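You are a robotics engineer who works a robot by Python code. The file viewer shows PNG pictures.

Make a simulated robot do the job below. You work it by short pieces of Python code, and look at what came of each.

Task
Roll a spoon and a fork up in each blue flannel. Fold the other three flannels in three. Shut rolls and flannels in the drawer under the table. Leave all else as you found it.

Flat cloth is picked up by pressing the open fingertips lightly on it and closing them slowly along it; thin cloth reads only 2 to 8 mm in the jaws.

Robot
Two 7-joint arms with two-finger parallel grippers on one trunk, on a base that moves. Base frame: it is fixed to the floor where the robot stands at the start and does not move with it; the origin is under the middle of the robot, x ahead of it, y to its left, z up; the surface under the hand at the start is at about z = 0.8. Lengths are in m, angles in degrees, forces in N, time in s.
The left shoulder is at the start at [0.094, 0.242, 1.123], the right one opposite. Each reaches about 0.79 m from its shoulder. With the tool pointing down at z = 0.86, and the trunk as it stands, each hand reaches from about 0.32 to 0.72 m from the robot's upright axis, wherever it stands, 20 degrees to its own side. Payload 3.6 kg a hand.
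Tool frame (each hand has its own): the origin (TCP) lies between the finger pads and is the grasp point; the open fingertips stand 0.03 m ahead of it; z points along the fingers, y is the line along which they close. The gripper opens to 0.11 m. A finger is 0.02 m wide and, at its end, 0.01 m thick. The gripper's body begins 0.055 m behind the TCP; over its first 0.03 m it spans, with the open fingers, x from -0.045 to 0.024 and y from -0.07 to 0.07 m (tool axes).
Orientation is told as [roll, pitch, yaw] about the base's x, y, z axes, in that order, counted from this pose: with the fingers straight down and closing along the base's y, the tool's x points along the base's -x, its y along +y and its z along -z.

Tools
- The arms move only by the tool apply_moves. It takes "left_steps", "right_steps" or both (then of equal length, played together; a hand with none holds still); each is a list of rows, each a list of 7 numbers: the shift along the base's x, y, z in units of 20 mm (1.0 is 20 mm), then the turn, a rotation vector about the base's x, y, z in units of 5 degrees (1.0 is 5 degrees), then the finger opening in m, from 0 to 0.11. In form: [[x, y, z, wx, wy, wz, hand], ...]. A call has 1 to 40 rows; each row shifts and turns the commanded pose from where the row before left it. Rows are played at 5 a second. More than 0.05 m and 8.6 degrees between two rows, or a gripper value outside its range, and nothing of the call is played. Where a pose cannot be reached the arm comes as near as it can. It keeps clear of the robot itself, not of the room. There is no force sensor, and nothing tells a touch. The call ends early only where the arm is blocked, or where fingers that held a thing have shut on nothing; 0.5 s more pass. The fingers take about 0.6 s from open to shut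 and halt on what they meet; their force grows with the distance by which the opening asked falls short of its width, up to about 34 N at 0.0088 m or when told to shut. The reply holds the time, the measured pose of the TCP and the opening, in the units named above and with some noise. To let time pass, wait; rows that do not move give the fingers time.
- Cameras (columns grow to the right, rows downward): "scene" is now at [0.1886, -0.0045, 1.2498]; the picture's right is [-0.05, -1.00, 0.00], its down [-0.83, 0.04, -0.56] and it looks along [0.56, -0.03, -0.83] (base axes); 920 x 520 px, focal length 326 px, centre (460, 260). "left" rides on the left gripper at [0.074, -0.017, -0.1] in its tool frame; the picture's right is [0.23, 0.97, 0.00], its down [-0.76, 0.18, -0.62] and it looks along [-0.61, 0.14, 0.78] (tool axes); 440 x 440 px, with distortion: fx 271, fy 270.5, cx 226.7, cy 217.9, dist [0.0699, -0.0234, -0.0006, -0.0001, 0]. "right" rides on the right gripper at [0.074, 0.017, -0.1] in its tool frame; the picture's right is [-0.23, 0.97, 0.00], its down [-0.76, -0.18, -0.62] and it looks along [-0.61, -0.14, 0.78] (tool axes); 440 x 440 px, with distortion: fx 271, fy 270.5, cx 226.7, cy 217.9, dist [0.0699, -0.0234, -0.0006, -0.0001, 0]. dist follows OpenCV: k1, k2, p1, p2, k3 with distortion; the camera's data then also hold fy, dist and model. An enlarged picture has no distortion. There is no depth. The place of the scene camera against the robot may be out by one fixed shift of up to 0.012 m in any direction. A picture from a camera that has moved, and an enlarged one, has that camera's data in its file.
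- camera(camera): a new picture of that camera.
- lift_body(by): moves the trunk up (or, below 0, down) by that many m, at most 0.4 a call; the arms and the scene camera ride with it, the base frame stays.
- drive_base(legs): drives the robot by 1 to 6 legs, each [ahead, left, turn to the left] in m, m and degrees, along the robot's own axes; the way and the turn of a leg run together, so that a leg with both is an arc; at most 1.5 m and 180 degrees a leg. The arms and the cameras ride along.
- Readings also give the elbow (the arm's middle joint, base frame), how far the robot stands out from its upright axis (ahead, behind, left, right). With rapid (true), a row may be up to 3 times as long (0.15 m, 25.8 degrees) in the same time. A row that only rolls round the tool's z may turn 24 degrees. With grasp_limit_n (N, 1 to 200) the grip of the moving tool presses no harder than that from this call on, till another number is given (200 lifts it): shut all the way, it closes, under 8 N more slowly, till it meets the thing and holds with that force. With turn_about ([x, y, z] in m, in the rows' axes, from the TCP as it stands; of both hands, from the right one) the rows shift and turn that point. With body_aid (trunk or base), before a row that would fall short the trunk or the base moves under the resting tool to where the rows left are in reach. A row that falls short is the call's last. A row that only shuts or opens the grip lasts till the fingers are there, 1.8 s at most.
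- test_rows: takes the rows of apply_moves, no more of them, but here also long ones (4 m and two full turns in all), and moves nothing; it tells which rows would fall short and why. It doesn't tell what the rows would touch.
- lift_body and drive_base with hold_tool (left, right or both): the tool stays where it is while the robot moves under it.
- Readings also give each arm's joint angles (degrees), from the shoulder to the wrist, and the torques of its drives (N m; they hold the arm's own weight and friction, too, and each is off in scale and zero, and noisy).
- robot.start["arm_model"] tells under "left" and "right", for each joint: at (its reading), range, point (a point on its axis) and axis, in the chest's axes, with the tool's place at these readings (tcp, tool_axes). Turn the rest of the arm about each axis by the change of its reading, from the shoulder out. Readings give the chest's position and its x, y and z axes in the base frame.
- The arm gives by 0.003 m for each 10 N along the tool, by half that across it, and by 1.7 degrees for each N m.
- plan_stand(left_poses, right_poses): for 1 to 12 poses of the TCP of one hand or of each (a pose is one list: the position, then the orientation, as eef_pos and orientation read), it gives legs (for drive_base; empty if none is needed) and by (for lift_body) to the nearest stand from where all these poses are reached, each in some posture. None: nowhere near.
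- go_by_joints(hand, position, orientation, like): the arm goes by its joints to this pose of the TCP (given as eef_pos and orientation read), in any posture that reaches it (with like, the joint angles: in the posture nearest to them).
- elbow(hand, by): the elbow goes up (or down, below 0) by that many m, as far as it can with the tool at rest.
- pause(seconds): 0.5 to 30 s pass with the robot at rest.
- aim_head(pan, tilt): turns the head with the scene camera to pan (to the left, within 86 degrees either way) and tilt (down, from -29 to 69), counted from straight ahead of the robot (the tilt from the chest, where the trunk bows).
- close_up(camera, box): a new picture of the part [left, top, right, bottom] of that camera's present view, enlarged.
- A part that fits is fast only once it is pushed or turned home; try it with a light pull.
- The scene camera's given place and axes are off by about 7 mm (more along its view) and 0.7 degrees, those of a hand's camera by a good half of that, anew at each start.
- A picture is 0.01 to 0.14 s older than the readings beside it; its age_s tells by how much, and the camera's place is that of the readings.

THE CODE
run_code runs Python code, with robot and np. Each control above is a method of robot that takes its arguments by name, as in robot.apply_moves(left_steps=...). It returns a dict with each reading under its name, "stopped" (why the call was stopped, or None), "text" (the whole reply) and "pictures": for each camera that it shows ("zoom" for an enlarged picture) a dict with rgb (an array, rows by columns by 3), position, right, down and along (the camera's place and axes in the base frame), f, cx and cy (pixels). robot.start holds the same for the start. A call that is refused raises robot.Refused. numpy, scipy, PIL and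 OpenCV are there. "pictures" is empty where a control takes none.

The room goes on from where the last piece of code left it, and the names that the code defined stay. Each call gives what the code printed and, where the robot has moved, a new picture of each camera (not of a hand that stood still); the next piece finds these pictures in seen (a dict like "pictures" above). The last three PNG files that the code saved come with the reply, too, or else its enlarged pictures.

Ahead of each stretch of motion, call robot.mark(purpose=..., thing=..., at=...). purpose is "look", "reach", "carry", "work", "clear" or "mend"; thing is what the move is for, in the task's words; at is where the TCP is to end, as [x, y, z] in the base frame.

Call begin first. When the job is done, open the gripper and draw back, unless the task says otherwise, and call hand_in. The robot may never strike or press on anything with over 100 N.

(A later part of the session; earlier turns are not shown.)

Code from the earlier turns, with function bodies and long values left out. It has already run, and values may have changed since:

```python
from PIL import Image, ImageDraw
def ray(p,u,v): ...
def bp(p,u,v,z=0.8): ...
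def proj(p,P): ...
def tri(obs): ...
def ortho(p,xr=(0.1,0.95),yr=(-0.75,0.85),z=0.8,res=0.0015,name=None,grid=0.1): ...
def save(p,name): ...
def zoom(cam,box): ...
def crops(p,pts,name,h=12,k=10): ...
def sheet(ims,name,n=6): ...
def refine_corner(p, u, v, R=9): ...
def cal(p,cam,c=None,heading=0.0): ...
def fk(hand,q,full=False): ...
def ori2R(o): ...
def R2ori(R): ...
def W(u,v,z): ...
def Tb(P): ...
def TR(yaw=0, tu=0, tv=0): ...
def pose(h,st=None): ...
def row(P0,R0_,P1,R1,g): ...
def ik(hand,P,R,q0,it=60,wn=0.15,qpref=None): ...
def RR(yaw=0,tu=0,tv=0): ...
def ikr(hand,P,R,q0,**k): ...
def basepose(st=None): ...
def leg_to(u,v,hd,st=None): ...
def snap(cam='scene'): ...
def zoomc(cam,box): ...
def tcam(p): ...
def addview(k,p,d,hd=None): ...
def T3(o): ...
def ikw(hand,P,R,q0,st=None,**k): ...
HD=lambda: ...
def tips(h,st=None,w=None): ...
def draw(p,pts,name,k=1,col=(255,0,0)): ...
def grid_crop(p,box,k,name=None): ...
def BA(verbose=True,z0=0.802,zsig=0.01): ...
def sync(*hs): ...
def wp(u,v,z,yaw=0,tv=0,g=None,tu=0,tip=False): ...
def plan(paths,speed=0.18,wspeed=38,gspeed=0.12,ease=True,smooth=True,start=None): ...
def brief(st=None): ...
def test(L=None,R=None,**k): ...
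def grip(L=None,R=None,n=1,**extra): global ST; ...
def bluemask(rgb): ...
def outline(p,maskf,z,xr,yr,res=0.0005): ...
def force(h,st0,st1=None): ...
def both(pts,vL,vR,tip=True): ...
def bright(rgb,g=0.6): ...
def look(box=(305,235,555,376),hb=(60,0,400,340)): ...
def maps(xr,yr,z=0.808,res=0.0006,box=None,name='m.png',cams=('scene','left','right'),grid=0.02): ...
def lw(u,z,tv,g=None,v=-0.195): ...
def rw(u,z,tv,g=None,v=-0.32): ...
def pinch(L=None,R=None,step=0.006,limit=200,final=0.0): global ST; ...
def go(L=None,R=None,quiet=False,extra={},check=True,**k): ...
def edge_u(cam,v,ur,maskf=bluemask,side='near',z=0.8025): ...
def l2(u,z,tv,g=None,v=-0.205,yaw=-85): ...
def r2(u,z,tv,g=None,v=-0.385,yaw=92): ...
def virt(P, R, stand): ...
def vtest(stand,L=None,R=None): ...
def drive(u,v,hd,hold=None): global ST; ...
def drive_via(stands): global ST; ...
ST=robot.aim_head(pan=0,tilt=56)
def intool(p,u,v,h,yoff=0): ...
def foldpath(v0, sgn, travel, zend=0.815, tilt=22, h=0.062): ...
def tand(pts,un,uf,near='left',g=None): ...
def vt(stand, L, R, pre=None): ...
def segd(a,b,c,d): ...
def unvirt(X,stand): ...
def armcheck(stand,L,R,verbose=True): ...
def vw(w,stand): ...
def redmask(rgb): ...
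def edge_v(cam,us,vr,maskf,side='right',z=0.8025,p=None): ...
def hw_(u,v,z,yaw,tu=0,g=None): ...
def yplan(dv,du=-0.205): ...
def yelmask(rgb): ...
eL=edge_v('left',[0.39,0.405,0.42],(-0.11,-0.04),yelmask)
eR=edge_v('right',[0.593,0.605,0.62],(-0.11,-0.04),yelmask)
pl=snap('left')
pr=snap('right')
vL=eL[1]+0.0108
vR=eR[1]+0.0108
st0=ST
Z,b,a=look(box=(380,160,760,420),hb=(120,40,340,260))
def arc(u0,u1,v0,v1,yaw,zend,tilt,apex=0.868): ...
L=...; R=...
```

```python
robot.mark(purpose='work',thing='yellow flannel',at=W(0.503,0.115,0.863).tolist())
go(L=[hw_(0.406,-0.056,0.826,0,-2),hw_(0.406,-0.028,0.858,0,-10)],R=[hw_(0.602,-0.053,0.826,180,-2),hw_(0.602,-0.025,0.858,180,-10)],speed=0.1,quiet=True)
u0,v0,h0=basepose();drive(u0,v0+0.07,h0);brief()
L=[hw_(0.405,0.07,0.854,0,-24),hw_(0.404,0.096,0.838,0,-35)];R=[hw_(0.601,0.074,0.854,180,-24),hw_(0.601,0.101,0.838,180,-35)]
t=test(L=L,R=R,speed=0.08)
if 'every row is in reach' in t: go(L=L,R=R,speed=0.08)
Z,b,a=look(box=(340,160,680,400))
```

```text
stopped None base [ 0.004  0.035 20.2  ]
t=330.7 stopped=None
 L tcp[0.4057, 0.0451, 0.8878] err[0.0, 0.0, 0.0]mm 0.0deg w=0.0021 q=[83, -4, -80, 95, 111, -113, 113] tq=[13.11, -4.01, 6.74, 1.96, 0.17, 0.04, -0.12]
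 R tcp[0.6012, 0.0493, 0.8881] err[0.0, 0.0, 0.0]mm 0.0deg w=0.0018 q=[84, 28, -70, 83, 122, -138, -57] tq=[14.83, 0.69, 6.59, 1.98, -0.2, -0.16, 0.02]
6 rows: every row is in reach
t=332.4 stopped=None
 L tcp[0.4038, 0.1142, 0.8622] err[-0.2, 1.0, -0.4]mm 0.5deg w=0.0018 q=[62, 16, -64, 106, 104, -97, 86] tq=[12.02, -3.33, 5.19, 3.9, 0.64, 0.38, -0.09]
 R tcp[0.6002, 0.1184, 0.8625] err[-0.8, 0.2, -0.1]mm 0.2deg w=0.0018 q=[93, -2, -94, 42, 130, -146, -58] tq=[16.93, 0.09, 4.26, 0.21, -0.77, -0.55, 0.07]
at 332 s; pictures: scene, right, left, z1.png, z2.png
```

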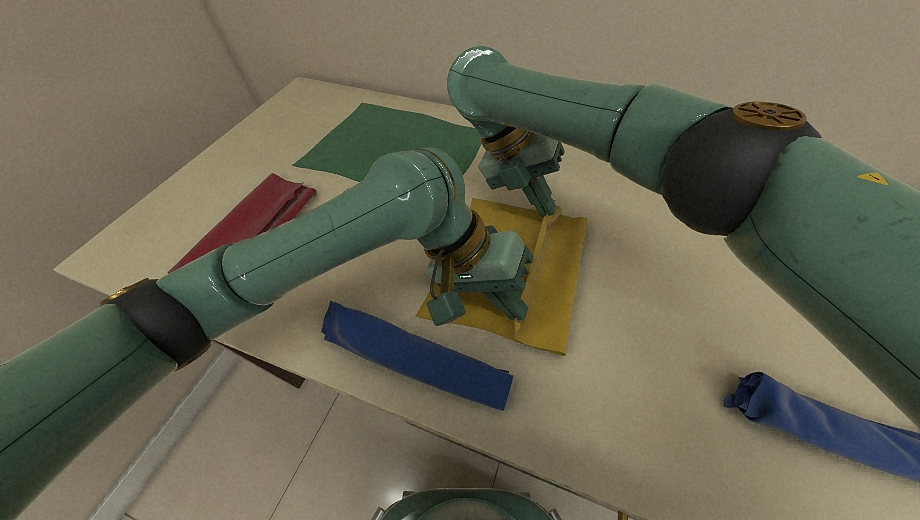

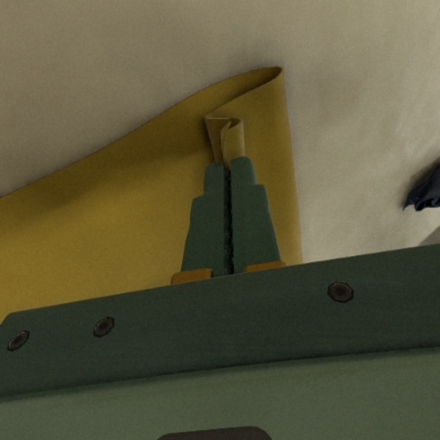

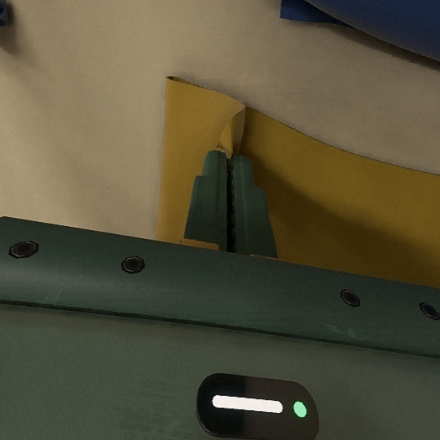

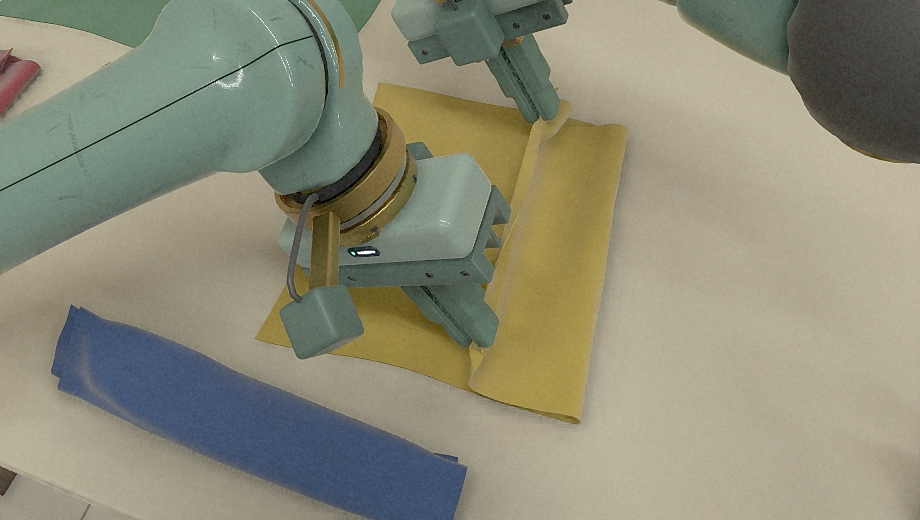

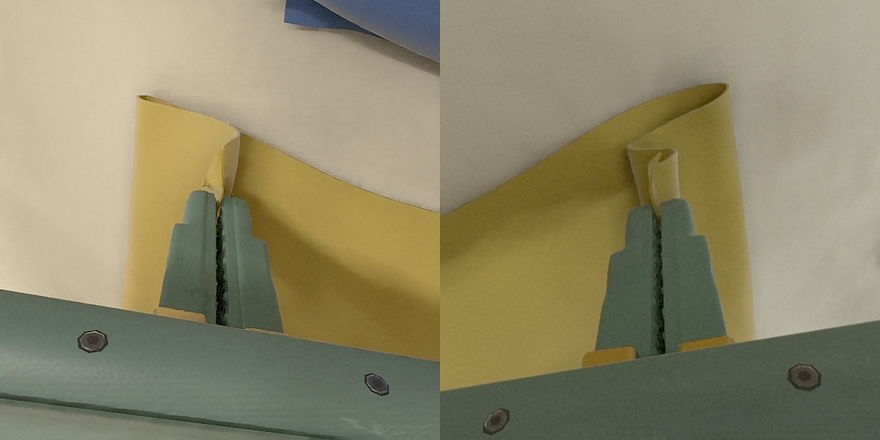

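```python
print([np.round(Tb(bp(Z,*uv,z)),4)[:2] for uv,z in(((581,422),0.804),((628,127),0.805),((256,339),0.8025),((379,83),0.8025))])
Zc=zoomc('scene',(520,185,600,245));Image.fromarray(bright(Zc['rgb'])).save('z1.png')
b=zoomc('left',(180,80,290,190));a=zoomc('right',(180,80,290,190));Image.fromarray(bright(np.hstack([b['rgb'],a['rgb']]))).save('z2.png')
```

```text
[array([0.388, 0.029]), array([0.639, 0.036]), array([0.37, 0.24]), array([0.621, 0.241])]
at 332 s; pictures: z1.png, z2.png
```

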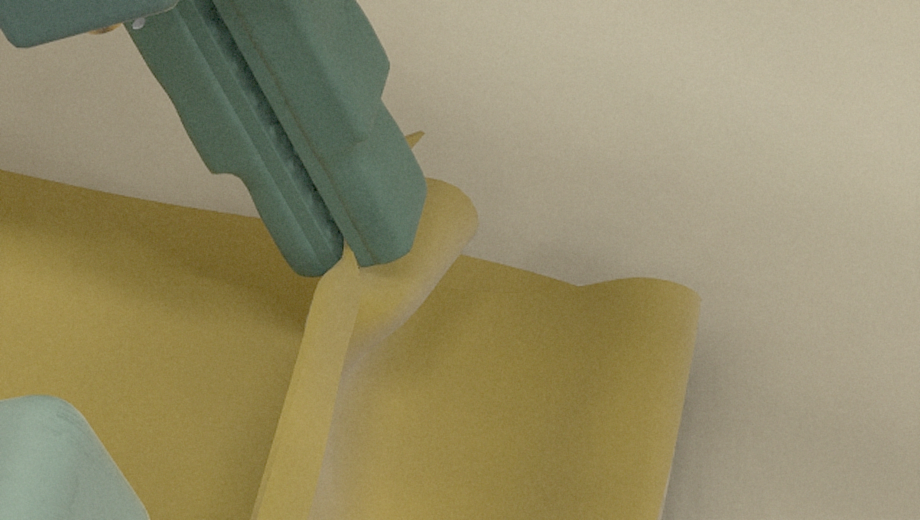

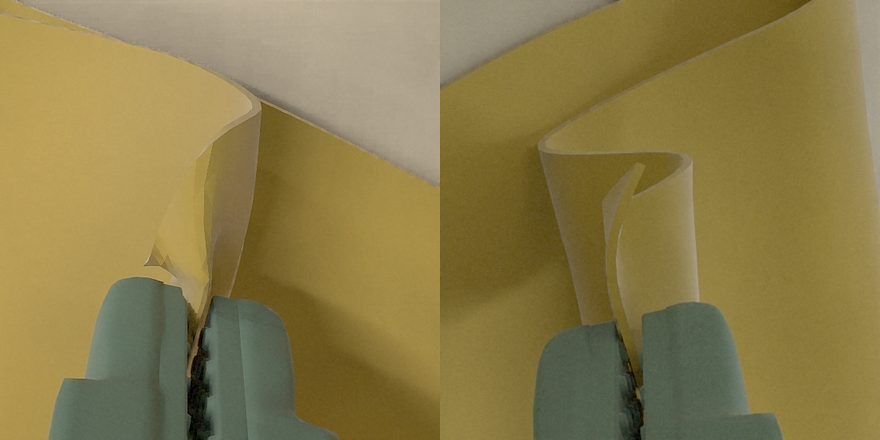

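```python
go(L=[hw_(0.405,0.108,0.824,0,-35),hw_(0.405,0.114,0.815,0,-35)],R=[hw_(0.601,0.113,0.824,180,-35),hw_(0.601,0.120,0.815,180,-35)],speed=0.05)
Z,b,a=look(box=(440,170,640,370),hb=(120,40,340,260))
```

```text
t=333.6 stopped=None
 L tcp[0.4052, 0.1315, 0.839] err[0.2, 0.3, -0.6]mm 0.5deg w=0.0018 q=[59, 18, -62, 105, 102, -96, 81] tq=[12.3, -2.99, 5.08, 4.49, 0.65, 0.27, -0.12]
 R tcp[0.6008, 0.1374, 0.8393] err[-0.2, 0.2, -0.3]mm 0.2deg w=0.0018 q=[89, -12, -92, 24, 118, -139, -71] tq=[17.33, -1.64, 2.4, 0.04, -0.72, -0.53, -0.02]
at 334 s; pictures: scene, right, left, z1.png, z2.png
```

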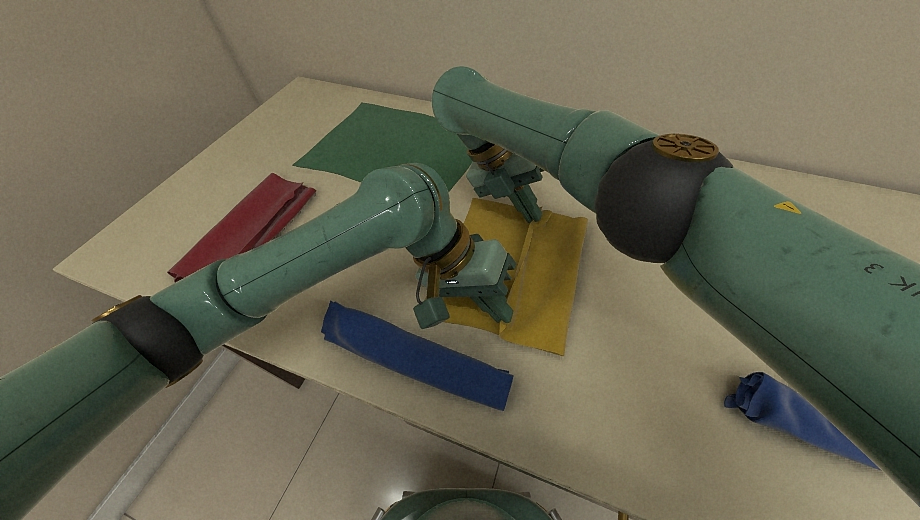

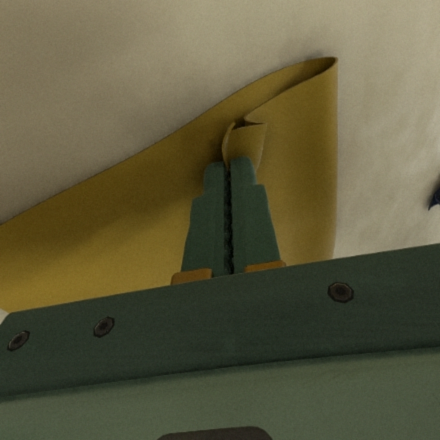

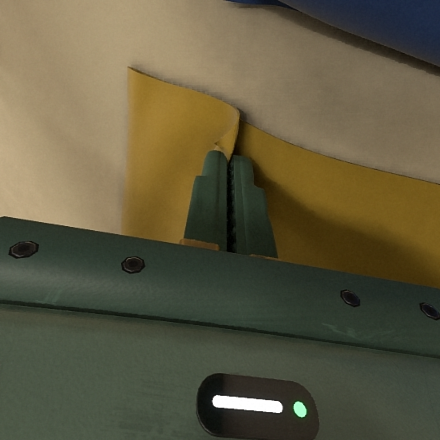

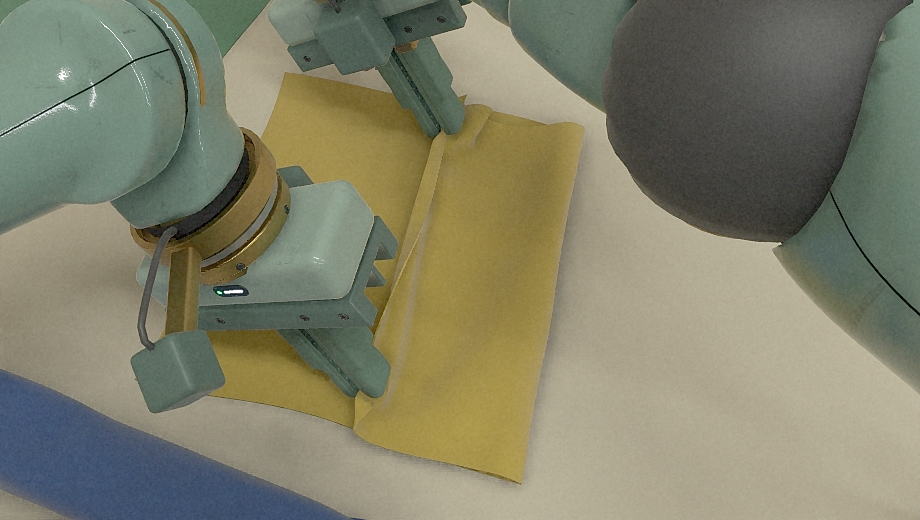

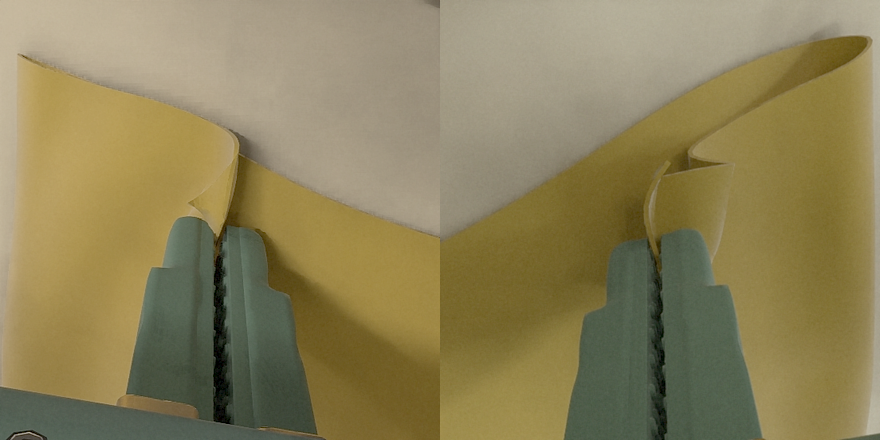

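```python
robot.mark(purpose='clear',thing='yellow flannel',at=W(0.503,0.16,0.843).tolist())
grip(L=0.016,R=0.016)
go(L=[hw_(0.403,0.126,0.812,0,-16,0.02),hw_(0.398,0.158,0.811,0,-6,0.02)],R=[hw_(0.603,0.130,0.812,180,-16,0.02),hw_(0.607,0.162,0.811,180,-6,0.02)],speed=0.06,quiet=True)
robot.mark(purpose='reach',thing='yellow flannel',at=W(0.49,0.225,0.83).tolist())
go(L=[hw_(0.398,0.19,0.83,0,-3,0.026),hw_(0.399,0.223,0.822,0,-1.5,0.026)],R=[hw_(0.596,0.194,0.83,180,-3,0.026),hw_(0.584,0.227,0.822,180,-1.5,0.026)],speed=0.12)
eL=edge_v('left',[0.375,0.39,0.40],(0.20,0.262),yelmask,'left');eR=edge_v('right',[0.58,0.59,0.605],(0.20,0.262),yelmask,'left');print(eL,eR)
Z,b,a=look(box=(400,170,640,370))
maps((0.35,0.66),(0.0,0.27),z=0.805,res=0.0006,cams=('scene',))
```

```text
t=334.1 stopped=None
 L tcp[0.4049, 0.1313, 0.8396] err[-0.1, 0.0, 0.0]mm 0.3deg w=0.0159 q=[59, 18, -62, 104, 103, -97, 81] tq=[12.82, -2.4, 5.76, 3.76, 0.42, 0.38, -0.15]
 R tcp[0.6013, 0.1375, 0.8397] err[0.3, 0.3, 0.1]mm 0.2deg w=0.0159 q=[89, -12, -92, 23, 118, -138, -72] tq=[16.34, -1.78, 1.94, 0.85, -0.35, -0.48, 0.02]
t=338.3 stopped=None
 L tcp[0.399, 0.2237, 0.8522] err[-0.0, -0.1, 0.2]mm 0.2deg w=0.0269 q=[80, 22, -80, 108, 112, -118, 104] tq=[14.06, -1.8, 6.65, 1.99, 0.08, -0.1, -0.11]
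 R tcp[0.5844, 0.2275, 0.8526] err[0.4, -0.3, 0.6]mm 0.4deg w=0.0269 q=[88, -1, -77, 49, 106, -113, -75] tq=[16.09, -1.0, 4.99, 2.28, -0.12, 0.02, 0.05]
[0.244, 0.2419, 0.241] [0.2362, 0.2368, 0.238]
at 338 s; pictures: scene, right, left, z1.png, z2.png, m.png
```

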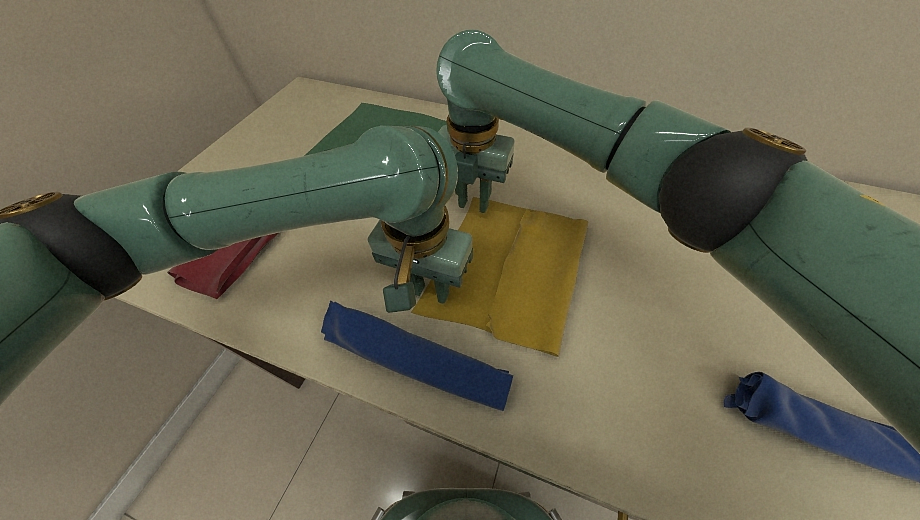

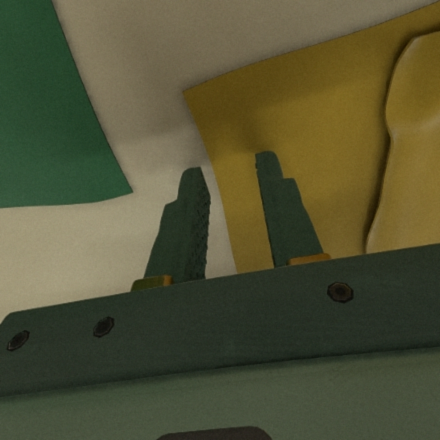

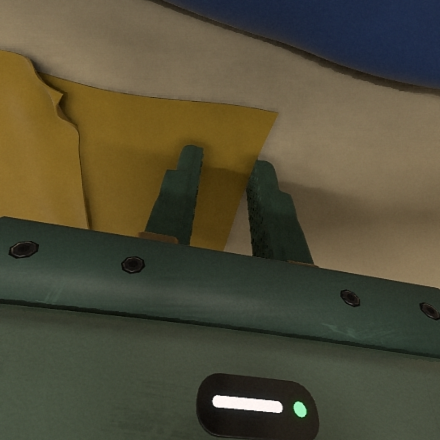

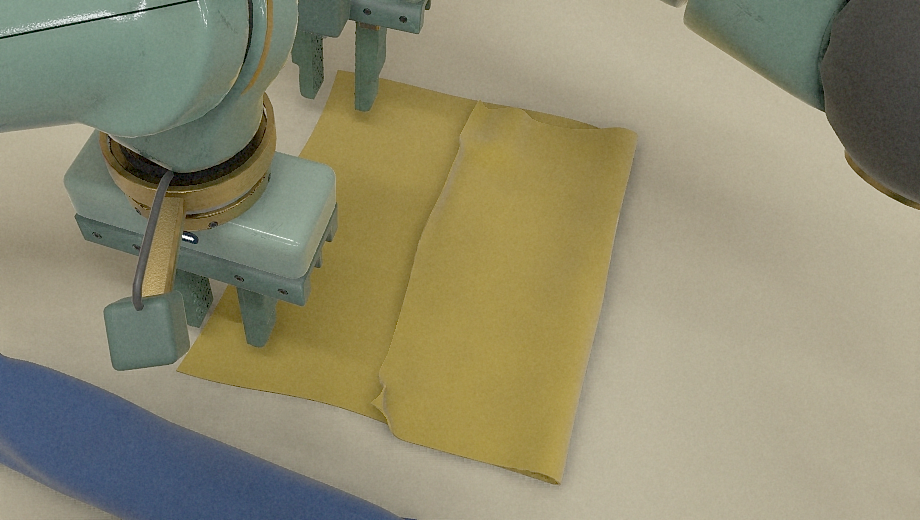

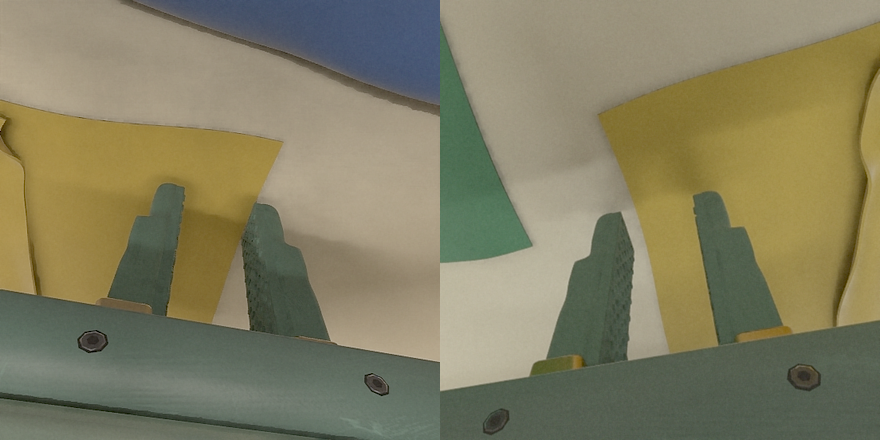

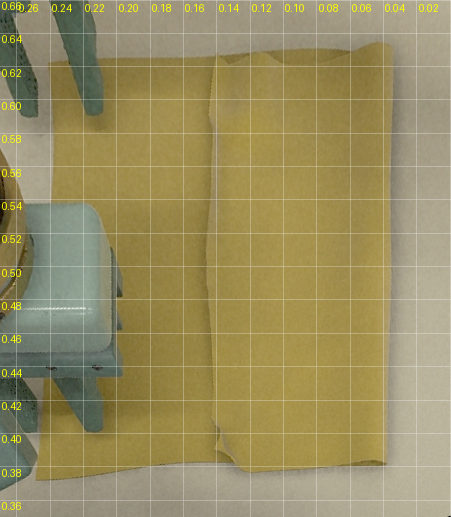

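```python
st0=ST
go(L=[hw_(0.399,0.2295,0.813,0,-1.5,0.026),hw_(0.399,0.2295,0.7995,0,-1.5)],R=[hw_(0.585,0.2245,0.813,180,-1.5,0.026),hw_(0.585,0.2245,0.7995,180,-1.5)],speed=0.05,quiet=True)
print(force('left',st0),force('right',st0))
pinch(L=(0,-0.0105,0),R=(0,-0.0105,0))
Z,b,a=look(box=(400,170,640,370),hb=(120,40,340,260))
def arc2(u0,u1,v0,v1,yaw,zend,tilt,apex=0.862):
    s=np.sign(v1-v0)
    pts=[(0.05,0.824,0.06),(0.25,apex-0.008,0.33),(0.5,apex,0.62),(0.78,apex-0.014,0.88),(0.93,zend+0.008,1),(1,zend,1)]
    return [hw_(u0+(u1-u0)*f,v0+(v1-v0)*f,z,yaw,-s*tilt*t) for f,z,t in pts]
for tl in(30,24,18): test(L=arc2(0.399,0.409,0.219,0.06,0,0.821,tl),R=arc2(0.585,0.595,0.214,0.063,180,0.821,tl),speed=0.1)
```

```text
[-1.2  1.3  8.7] [ 0.5 -0.4  4.3]
t=340.8 stopped=None
 L tcp[0.3983, 0.2203, 0.8322] err[-0.7, 0.6, 2.7]mm 0.2deg w=0.0023 q=[77, 21, -80, 107, 108, -118, 102] tq=[10.98, -1.56, 4.7, 2.09, 0.23, 0.19, -0.15]
 R tcp[0.5851, 0.2146, 0.8325] err[0.1, -0.2, 3.0]mm 0.2deg w=0.0 q=[85, 2, -77, 52, 104, -110, -76] tq=[13.29, -0.54, 3.47, 1.8, -0.08, -0.18, 0.02]
12 rows: left hand would fall short: row 11, 12 (row 11: joint 2, 6 at its end (1 is at the shoulder); short by 0.01 m and 1.0 degrees; no clear posture reaches the last pose from here; it does with the base 0.0 m ahead and -0.1 to the left; it does with the tool turned by [-30.0, -5.0, 0.0] degrees about the base axes; with body_aid the robot looks for a place from which the rows are in reach)
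12 rows: every row is in reach
12 rows: every row is in reach
at 341 s; pictures: scene, right, left, z1.png, z2.png
```

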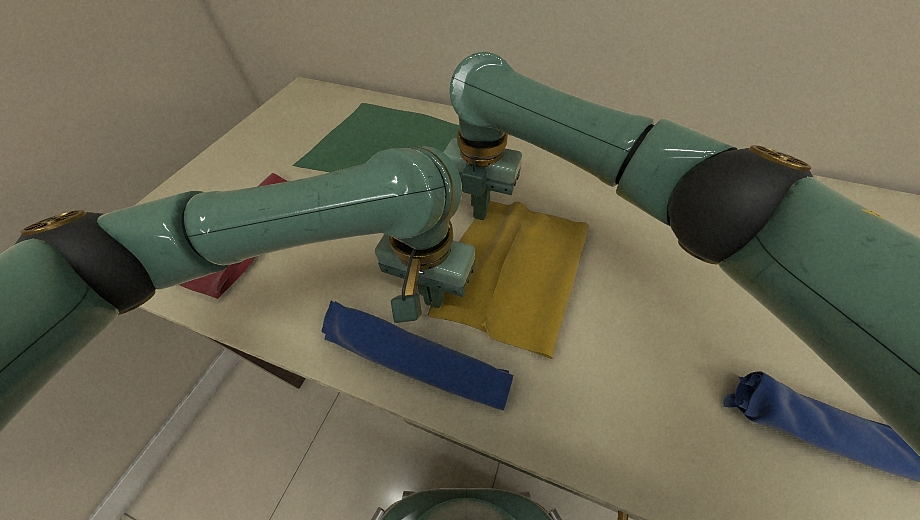

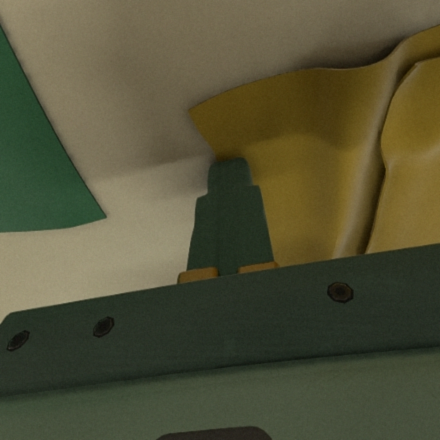

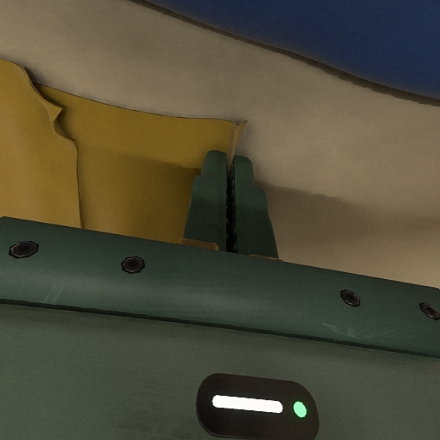

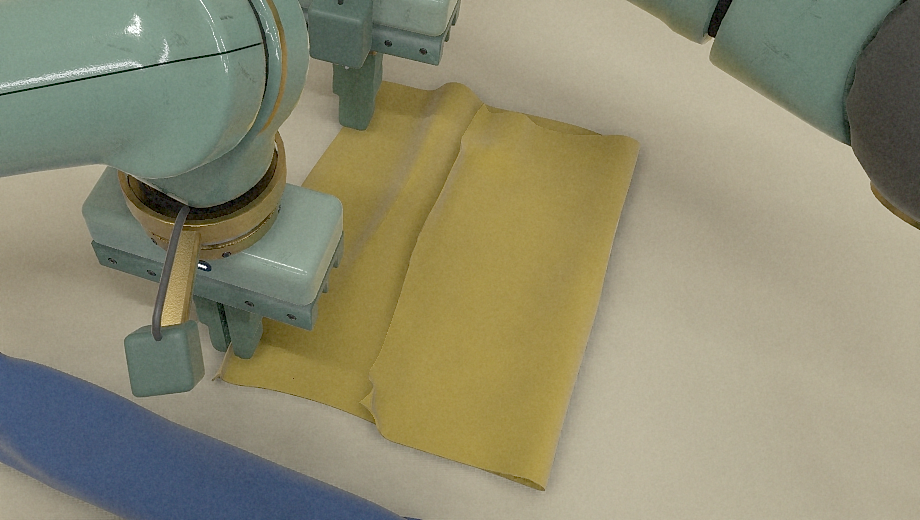

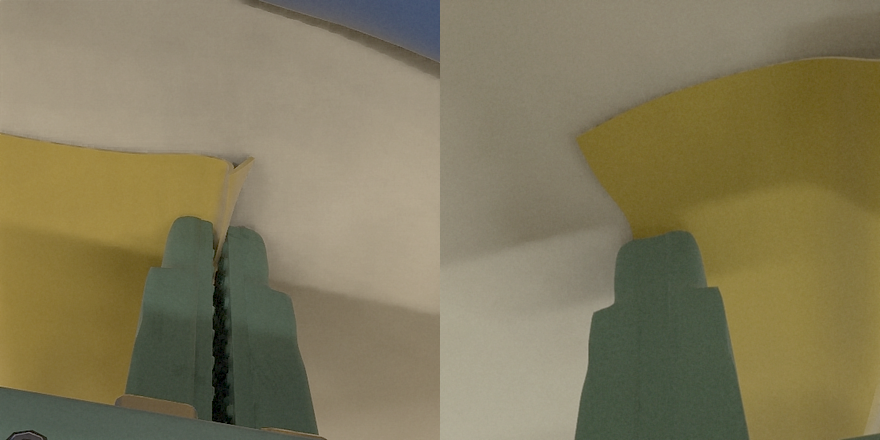

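```python
robot.mark(purpose='mend',thing='yellow flannel',at=W(0.585,0.226,0.845).tolist())
go(R=[hw_(0.585,0.2135,0.8,180,4),hw_(0.585,0.235,0.8005,180,4)],speed=0.04,wspeed=20,quiet=True)
go(R=[hw_(0.585,0.233,0.812,180,1,0.014),hw_(0.585,0.227,0.815,180,0,0.026)],speed=0.06)
eR=edge_v('right',[0.58,0.59,0.605],(0.20,0.262),yelmask,'left');print(eR)
Z,b,a=look(box=(400,170,640,370),hb=(120,40,340,260))
```

```text
t=343.3 stopped=None
 L tcp[0.3984, 0.22, 0.8322] err[-0.6, 0.2, 2.7]mm 0.1deg w=0.0023 q=[77, 21, -80, 107, 108, -118, 102] tq=[11.62, -1.19, 4.5, 1.94, 0.08, 0.07, -0.12]
 R tcp[0.5848, 0.2268, 0.8459] err[-0.2, -0.2, 0.9]mm 0.3deg w=0.026 q=[87, 1, -78, 51, 106, -109, -76] tq=[16.72, -1.52, 4.94, 1.88, 0.06, -0.11, -0.04]
[0.238, 0.2386, 0.2413]
at 343 s; pictures: scene, right, z1.png, z2.png
```

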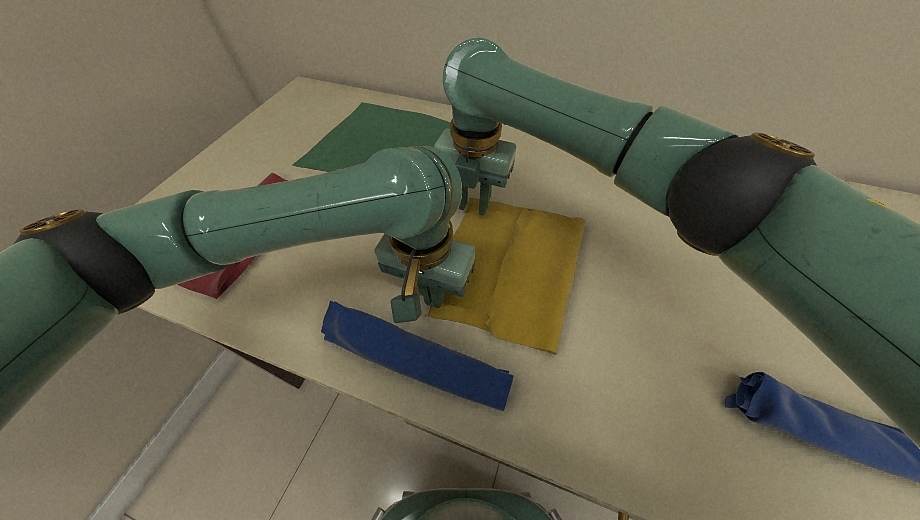

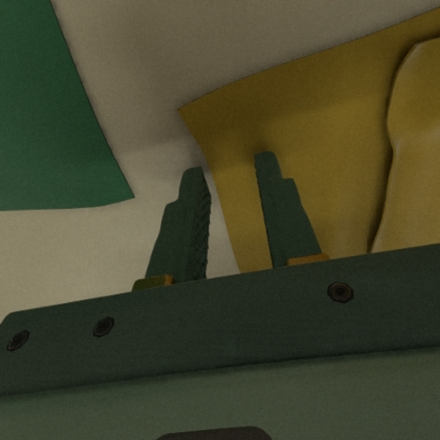

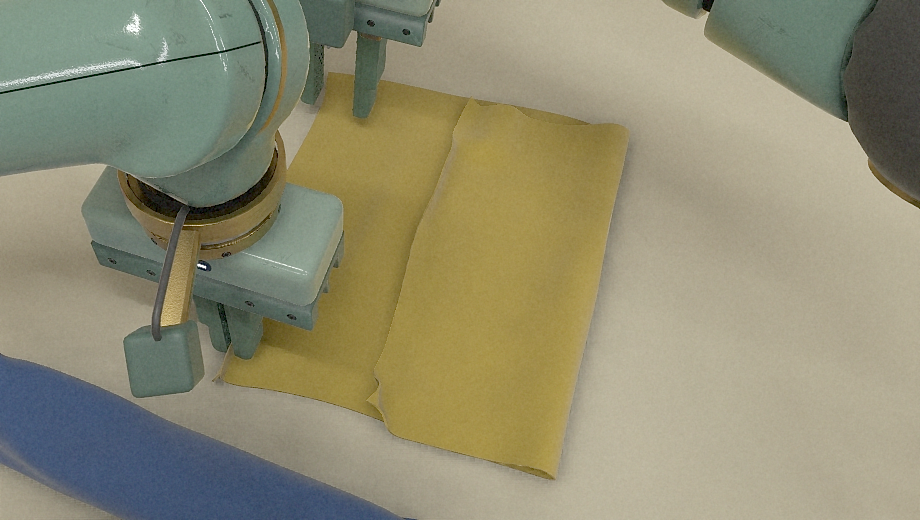

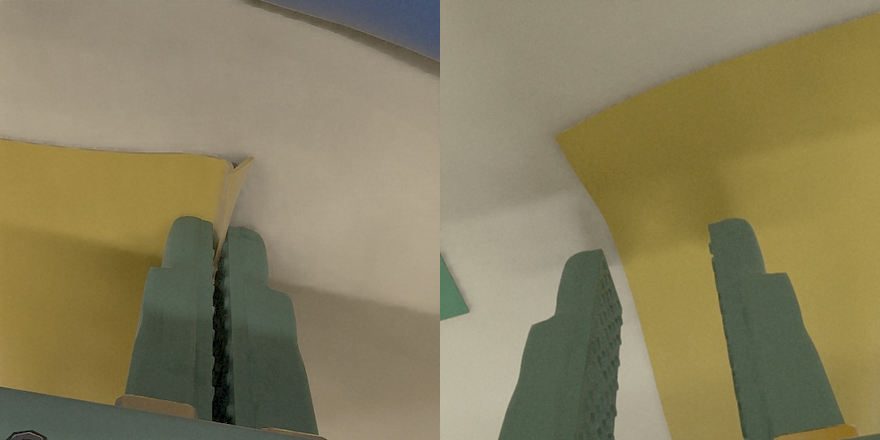

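```python
st0=ST
go(R=[hw_(0.585,0.2272,0.7988,180,0)],speed=0.05,quiet=True)
print(force('right',st0))
pinch(R=(0,-0.0105,0))
Z,b,a=look(box=(400,170,640,370),hb=(120,40,340,260))
print([np.round(Tb(bp(Z,*uv,z)),4)[:2] for uv,z in(((556,478),0.804),((628,127),0.805))])
```

```text
[-2.4 -2.2  7.2]
t=345.4 stopped=None
 L tcp[0.3984, 0.22, 0.8322] err[-0.6, 0.2, 2.7]mm 0.2deg w=0.0023 q=[77, 21, -80, 107, 108, -118, 102] tq=[11.56, -1.48, 4.37, 1.98, 0.29, 0.06, -0.12]
 R tcp[0.5844, 0.2163, 0.8325] err[-0.6, -0.4, 3.7]mm 0.4deg w=0.0021 q=[85, 3, -78, 54, 104, -108, -76] tq=[13.84, -0.54, 3.81, 0.89, -0.17, -0.32, -0.04]
[array([0.384, 0.041]), array([0.636, 0.042])]
at 345 s; pictures: scene, right, z1.png, z2.png
```

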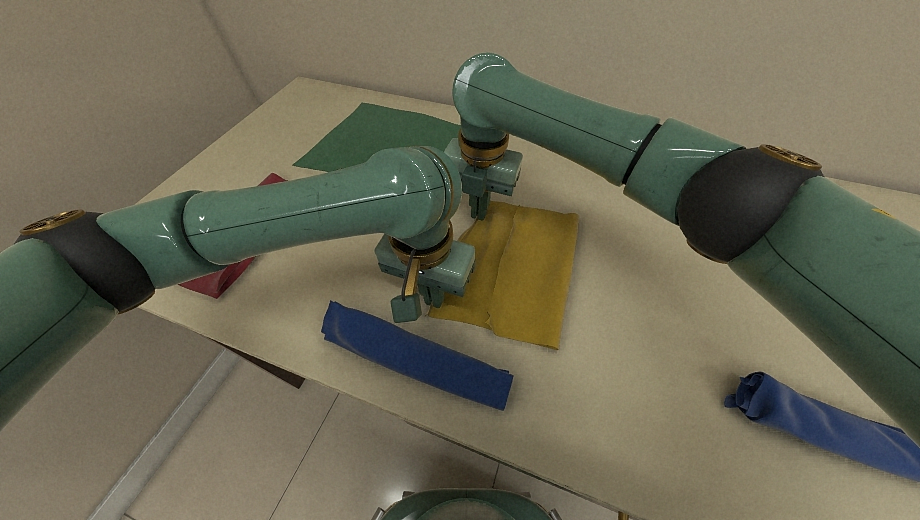

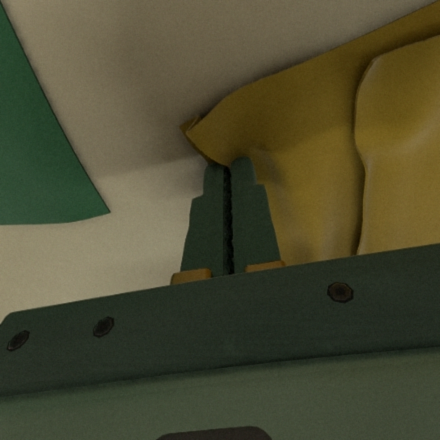

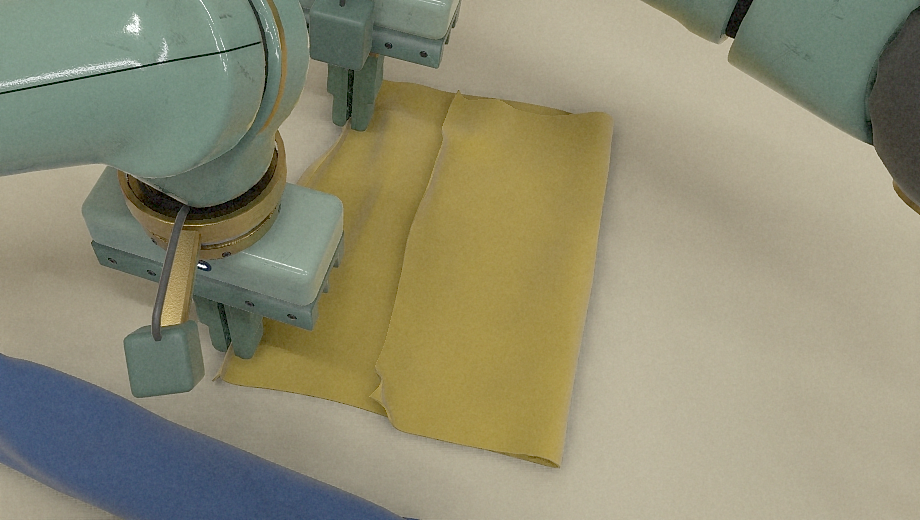

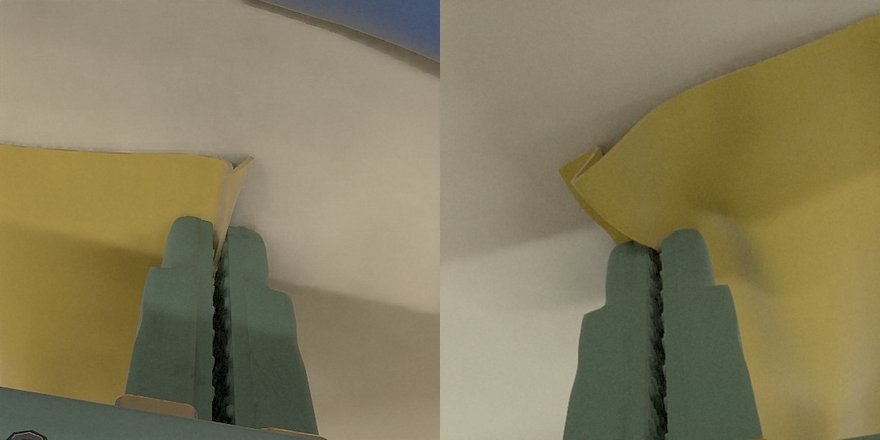

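```python
print([np.round(Tb(bp(Z,*uv,z)),4)[:2] for uv,z in(((560,467),0.804),((611,114),0.805))])
robot.mark(purpose='work',thing='yellow flannel',at=W(0.505,0.058,0.848).tolist())
L=arc2(0.399,0.414,0.219,0.064,0,0.819,25);R=arc2(0.585,0.600,0.216,0.080,180,0.819,25,apex=0.858)
go(L=L,R=R,speed=0.1)
Z,b,a=look(box=(440,170,680,370))
```

```text
[array([0.391, 0.04 ]), array([0.644, 0.054])]
t=348.2 stopped=None
 L tcp[0.414, 0.0508, 0.8466] err[-0.0, -0.5, 0.4]mm 0.1deg w=0.0023 q=[84, -24, -92, 70, 126, -149, 134] tq=[11.47, -4.0, 5.71, 1.92, -0.2, -0.38, -0.14]
 R tcp[0.6003, 0.0662, 0.8474] err[0.3, -1.1, 1.2]mm 0.2deg w=0.0021 q=[69, 41, -60, 92, 103, -89, -91] tq=[13.68, 1.61, 6.35, 2.72, 0.12, 0.28, 0.05]
at 348 s; pictures: scene, right, left, z1.png, z2.png
```

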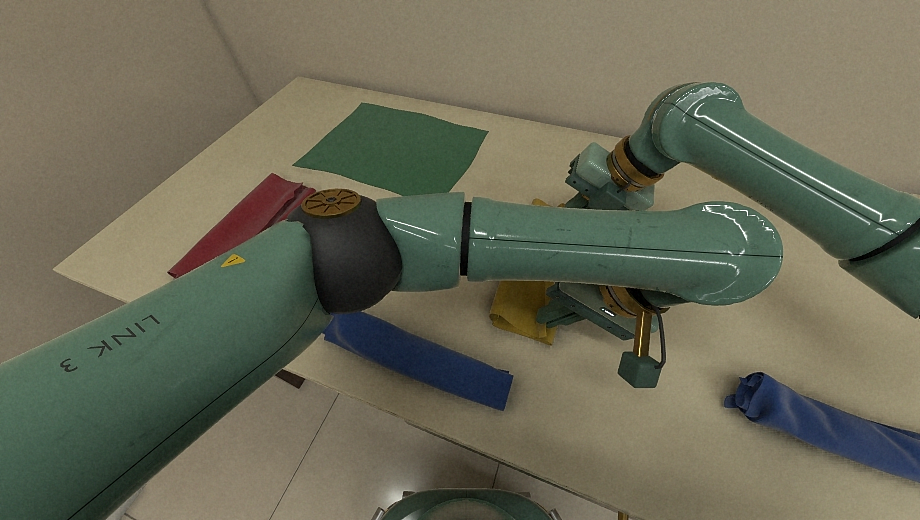

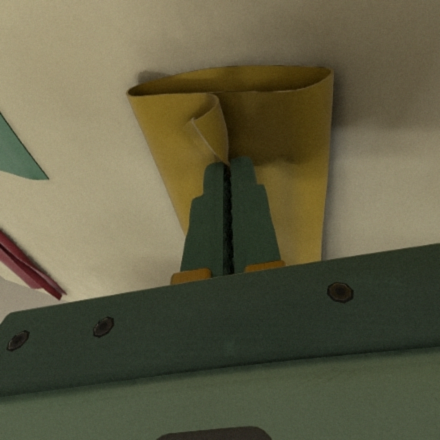

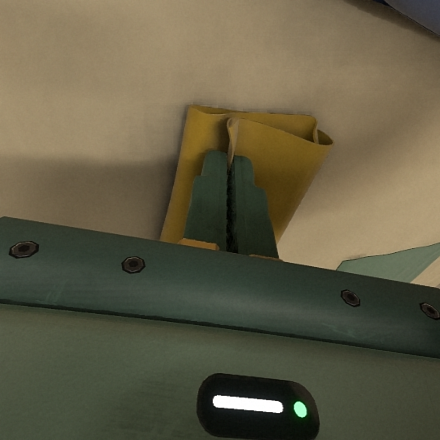

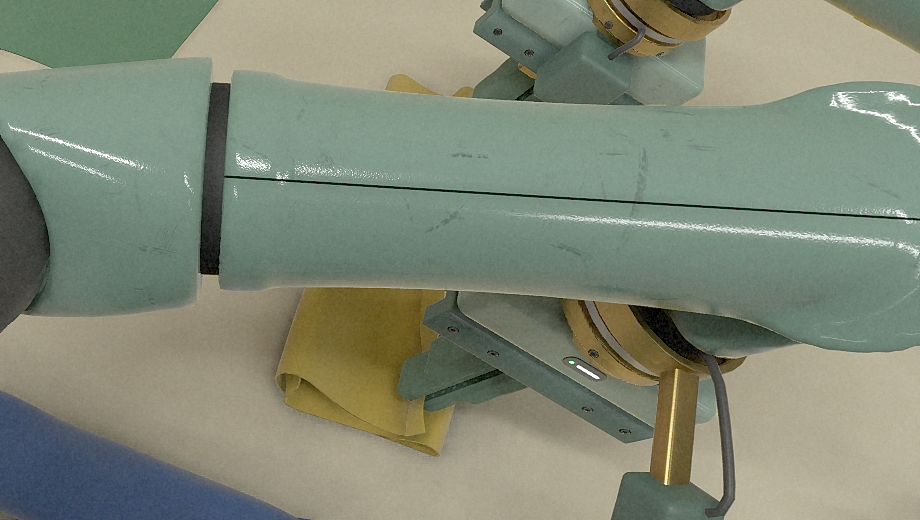

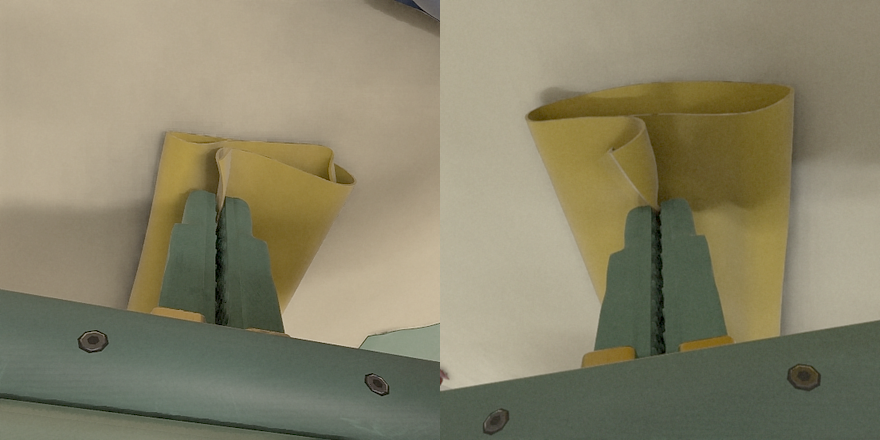

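```python
print('L cam A,B',[np.round(Tb(bp(b,*uv,z)),4)[:2] for uv,z in(((166,131),0.805),((353,182),0.808))])
print('R cam A,B',[np.round(Tb(bp(a,uv[0]-440,uv[1],z)),4)[:2] for uv,z in(((793,88),0.807),((528,117),0.808))])
robot.mark(purpose='clear',thing='yellow flannel',at=W(0.505,0.01,0.88).tolist())
L=[hw_(0.411,0.054,0.817,0,10,0.022),hw_(0.405,0.030,0.815,0,0,0.022),hw_(0.403,0.012,0.817,0,-3,0.022),hw_(0.403,0.01,0.85,0,-3,0.024)]
R=[hw_(0.604,0.074,0.819,180,10,0.026),hw_(0.614,0.046,0.817,180,0,0.026),hw_(0.616,0.022,0.819,180,-3,0.026),hw_(0.614,0.018,0.85,180,-3,0.026)]
t=test(L=L,R=R,speed=0.05)
if 'every row is in reach' in t:
    grip(L=0.017,R=0.02)
    go(L=L,R=R,speed=[0.05,0.05,0.06,0.1],wspeed=35)
    Z,b,a=look(box=(440,170,680,370))
```

```text
L cam A,B [array([0.387, 0.043]), array([0.403, 0.148])]
R cam A,B [array([0.64, 0.03]), array([0.643, 0.135])]
12 rows: every row is in reach
t=348.7 stopped=None
 L tcp[0.4135, 0.0504, 0.8461] err[-0.5, -0.9, -0.1]mm 0.2deg w=0.0173 q=[83, -24, -92, 70, 126, -149, 134] tq=[12.31, -5.18, 5.98, 1.63, -0.07, -0.33, -0.17]
 R tcp[0.5999, 0.0658, 0.847] err[-0.1, -1.6, 0.8]mm 0.2deg w=0.02 q=[69, 41, -60, 93, 103, -89, -91] tq=[13.26, 2.08, 6.76, 2.73, 0.15, 0.3, 0.02]
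t=351.1 stopped=None
 L tcp[0.4027, 0.0109, 0.8799] err[-0.3, -0.7, -0.1]mm 0.2deg w=0.0223 q=[76, -15, -77, 86, 111, -131, 122] tq=[12.15, -5.96, 6.2, 2.65, 0.04, -0.06, -0.15]
 R tcp[0.6145, 0.0179, 0.8808] err[0.5, -1.7, 0.8]mm 0.2deg w=0.0258 q=[86, 37, -76, 87, 117, -119, -72] tq=[14.78, 0.2, 6.58, 1.29, 0.06, -0.19, -0.02]
at 351 s; pictures: scene, right, left, z1.png, z2.png
```

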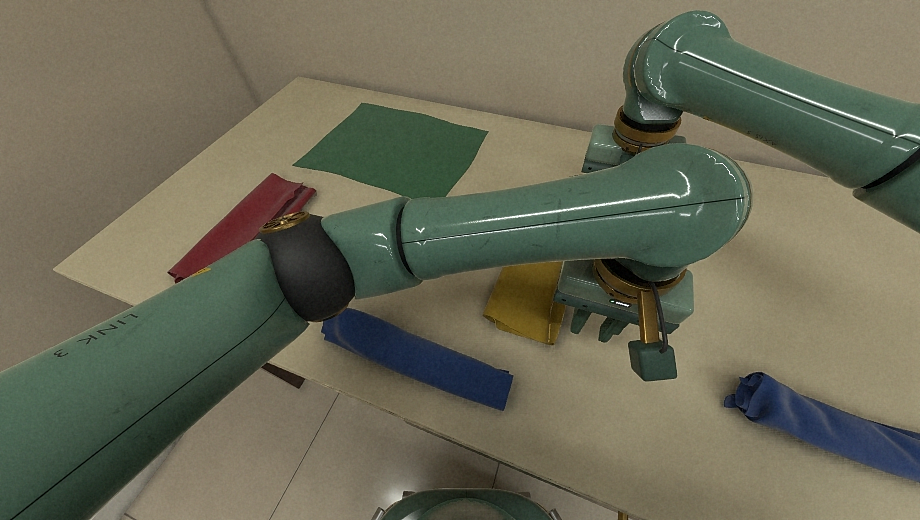

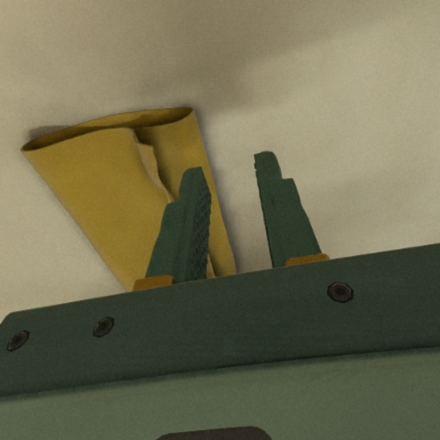

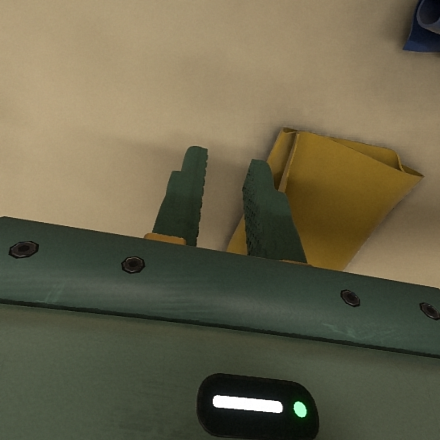

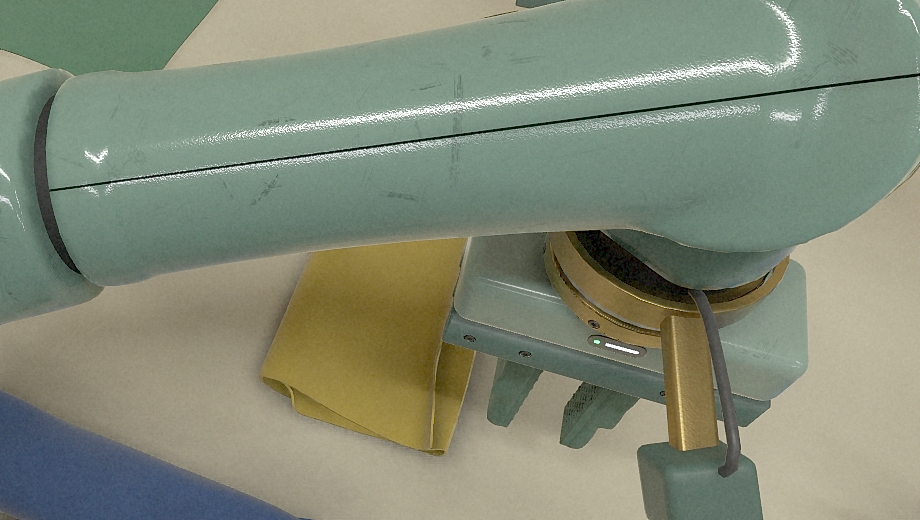

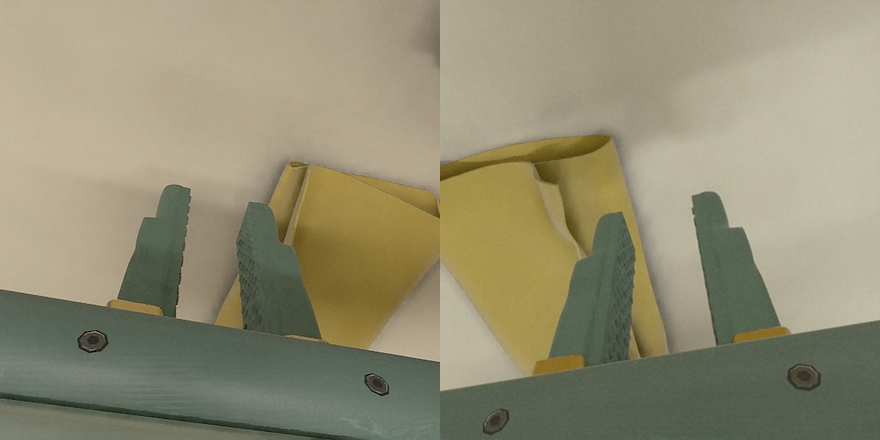

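```python
S=(0.007,0.305,18)
Ld=[hw_(0.598,0.58,0.82,0),hw_(0.598,0.58,0.8,0),hw_(0.58,0.475,0.8,3),hw_(0.396,0.475,0.8,3)]
Rd=[hw_(0.59,0.316,0.82,180),hw_(0.59,0.316,0.8,180),hw_(0.585,0.211,0.8,183),hw_(0.40,0.211,0.8,183)]
vt(S,Ld,Rd)
vt(S,*tand([(0.495,0.82,-1),(0.495,0.8,-1),(0.484,0.8,-1),(0.45,0.86,8)],0.41,0.595))
Lw=vw(hw_(0.592,0.578,0.865,0,0,0.026),S);Rw=vw(hw_(0.59,0.318,0.865,180,0,0.026),S)
print(np.round(Tb(Lw[0]),3),np.round(Tb(Rw[0]),3))
robot.mark(purpose='reach',thing='green flannel',at=W(0.594,0.448,0.83).tolist())
go(L=[hw_(0.44,0.17,0.875,1,0,0.026),Lw],R=[hw_(0.605,0.03,0.862,181,0,0.026),Rw],speed=0.2,quiet=True)
Zr=zoomc('scene',(440,170,680,370));Image.fromarray(bright(Zr['rgb'])).save('z1.png')
maps((0.35,0.68),(0.0,0.19),z=0.81,res=0.0006,cams=('scene',))
```

```text
(0.007, 0.305, 18) every row is in reach
(0.007, 0.305, 18) every row is in reach
[0.579 0.33  0.895] [0.587 0.07  0.895]
at 354 s; pictures: scene, right, left, z1.png, m.png
```

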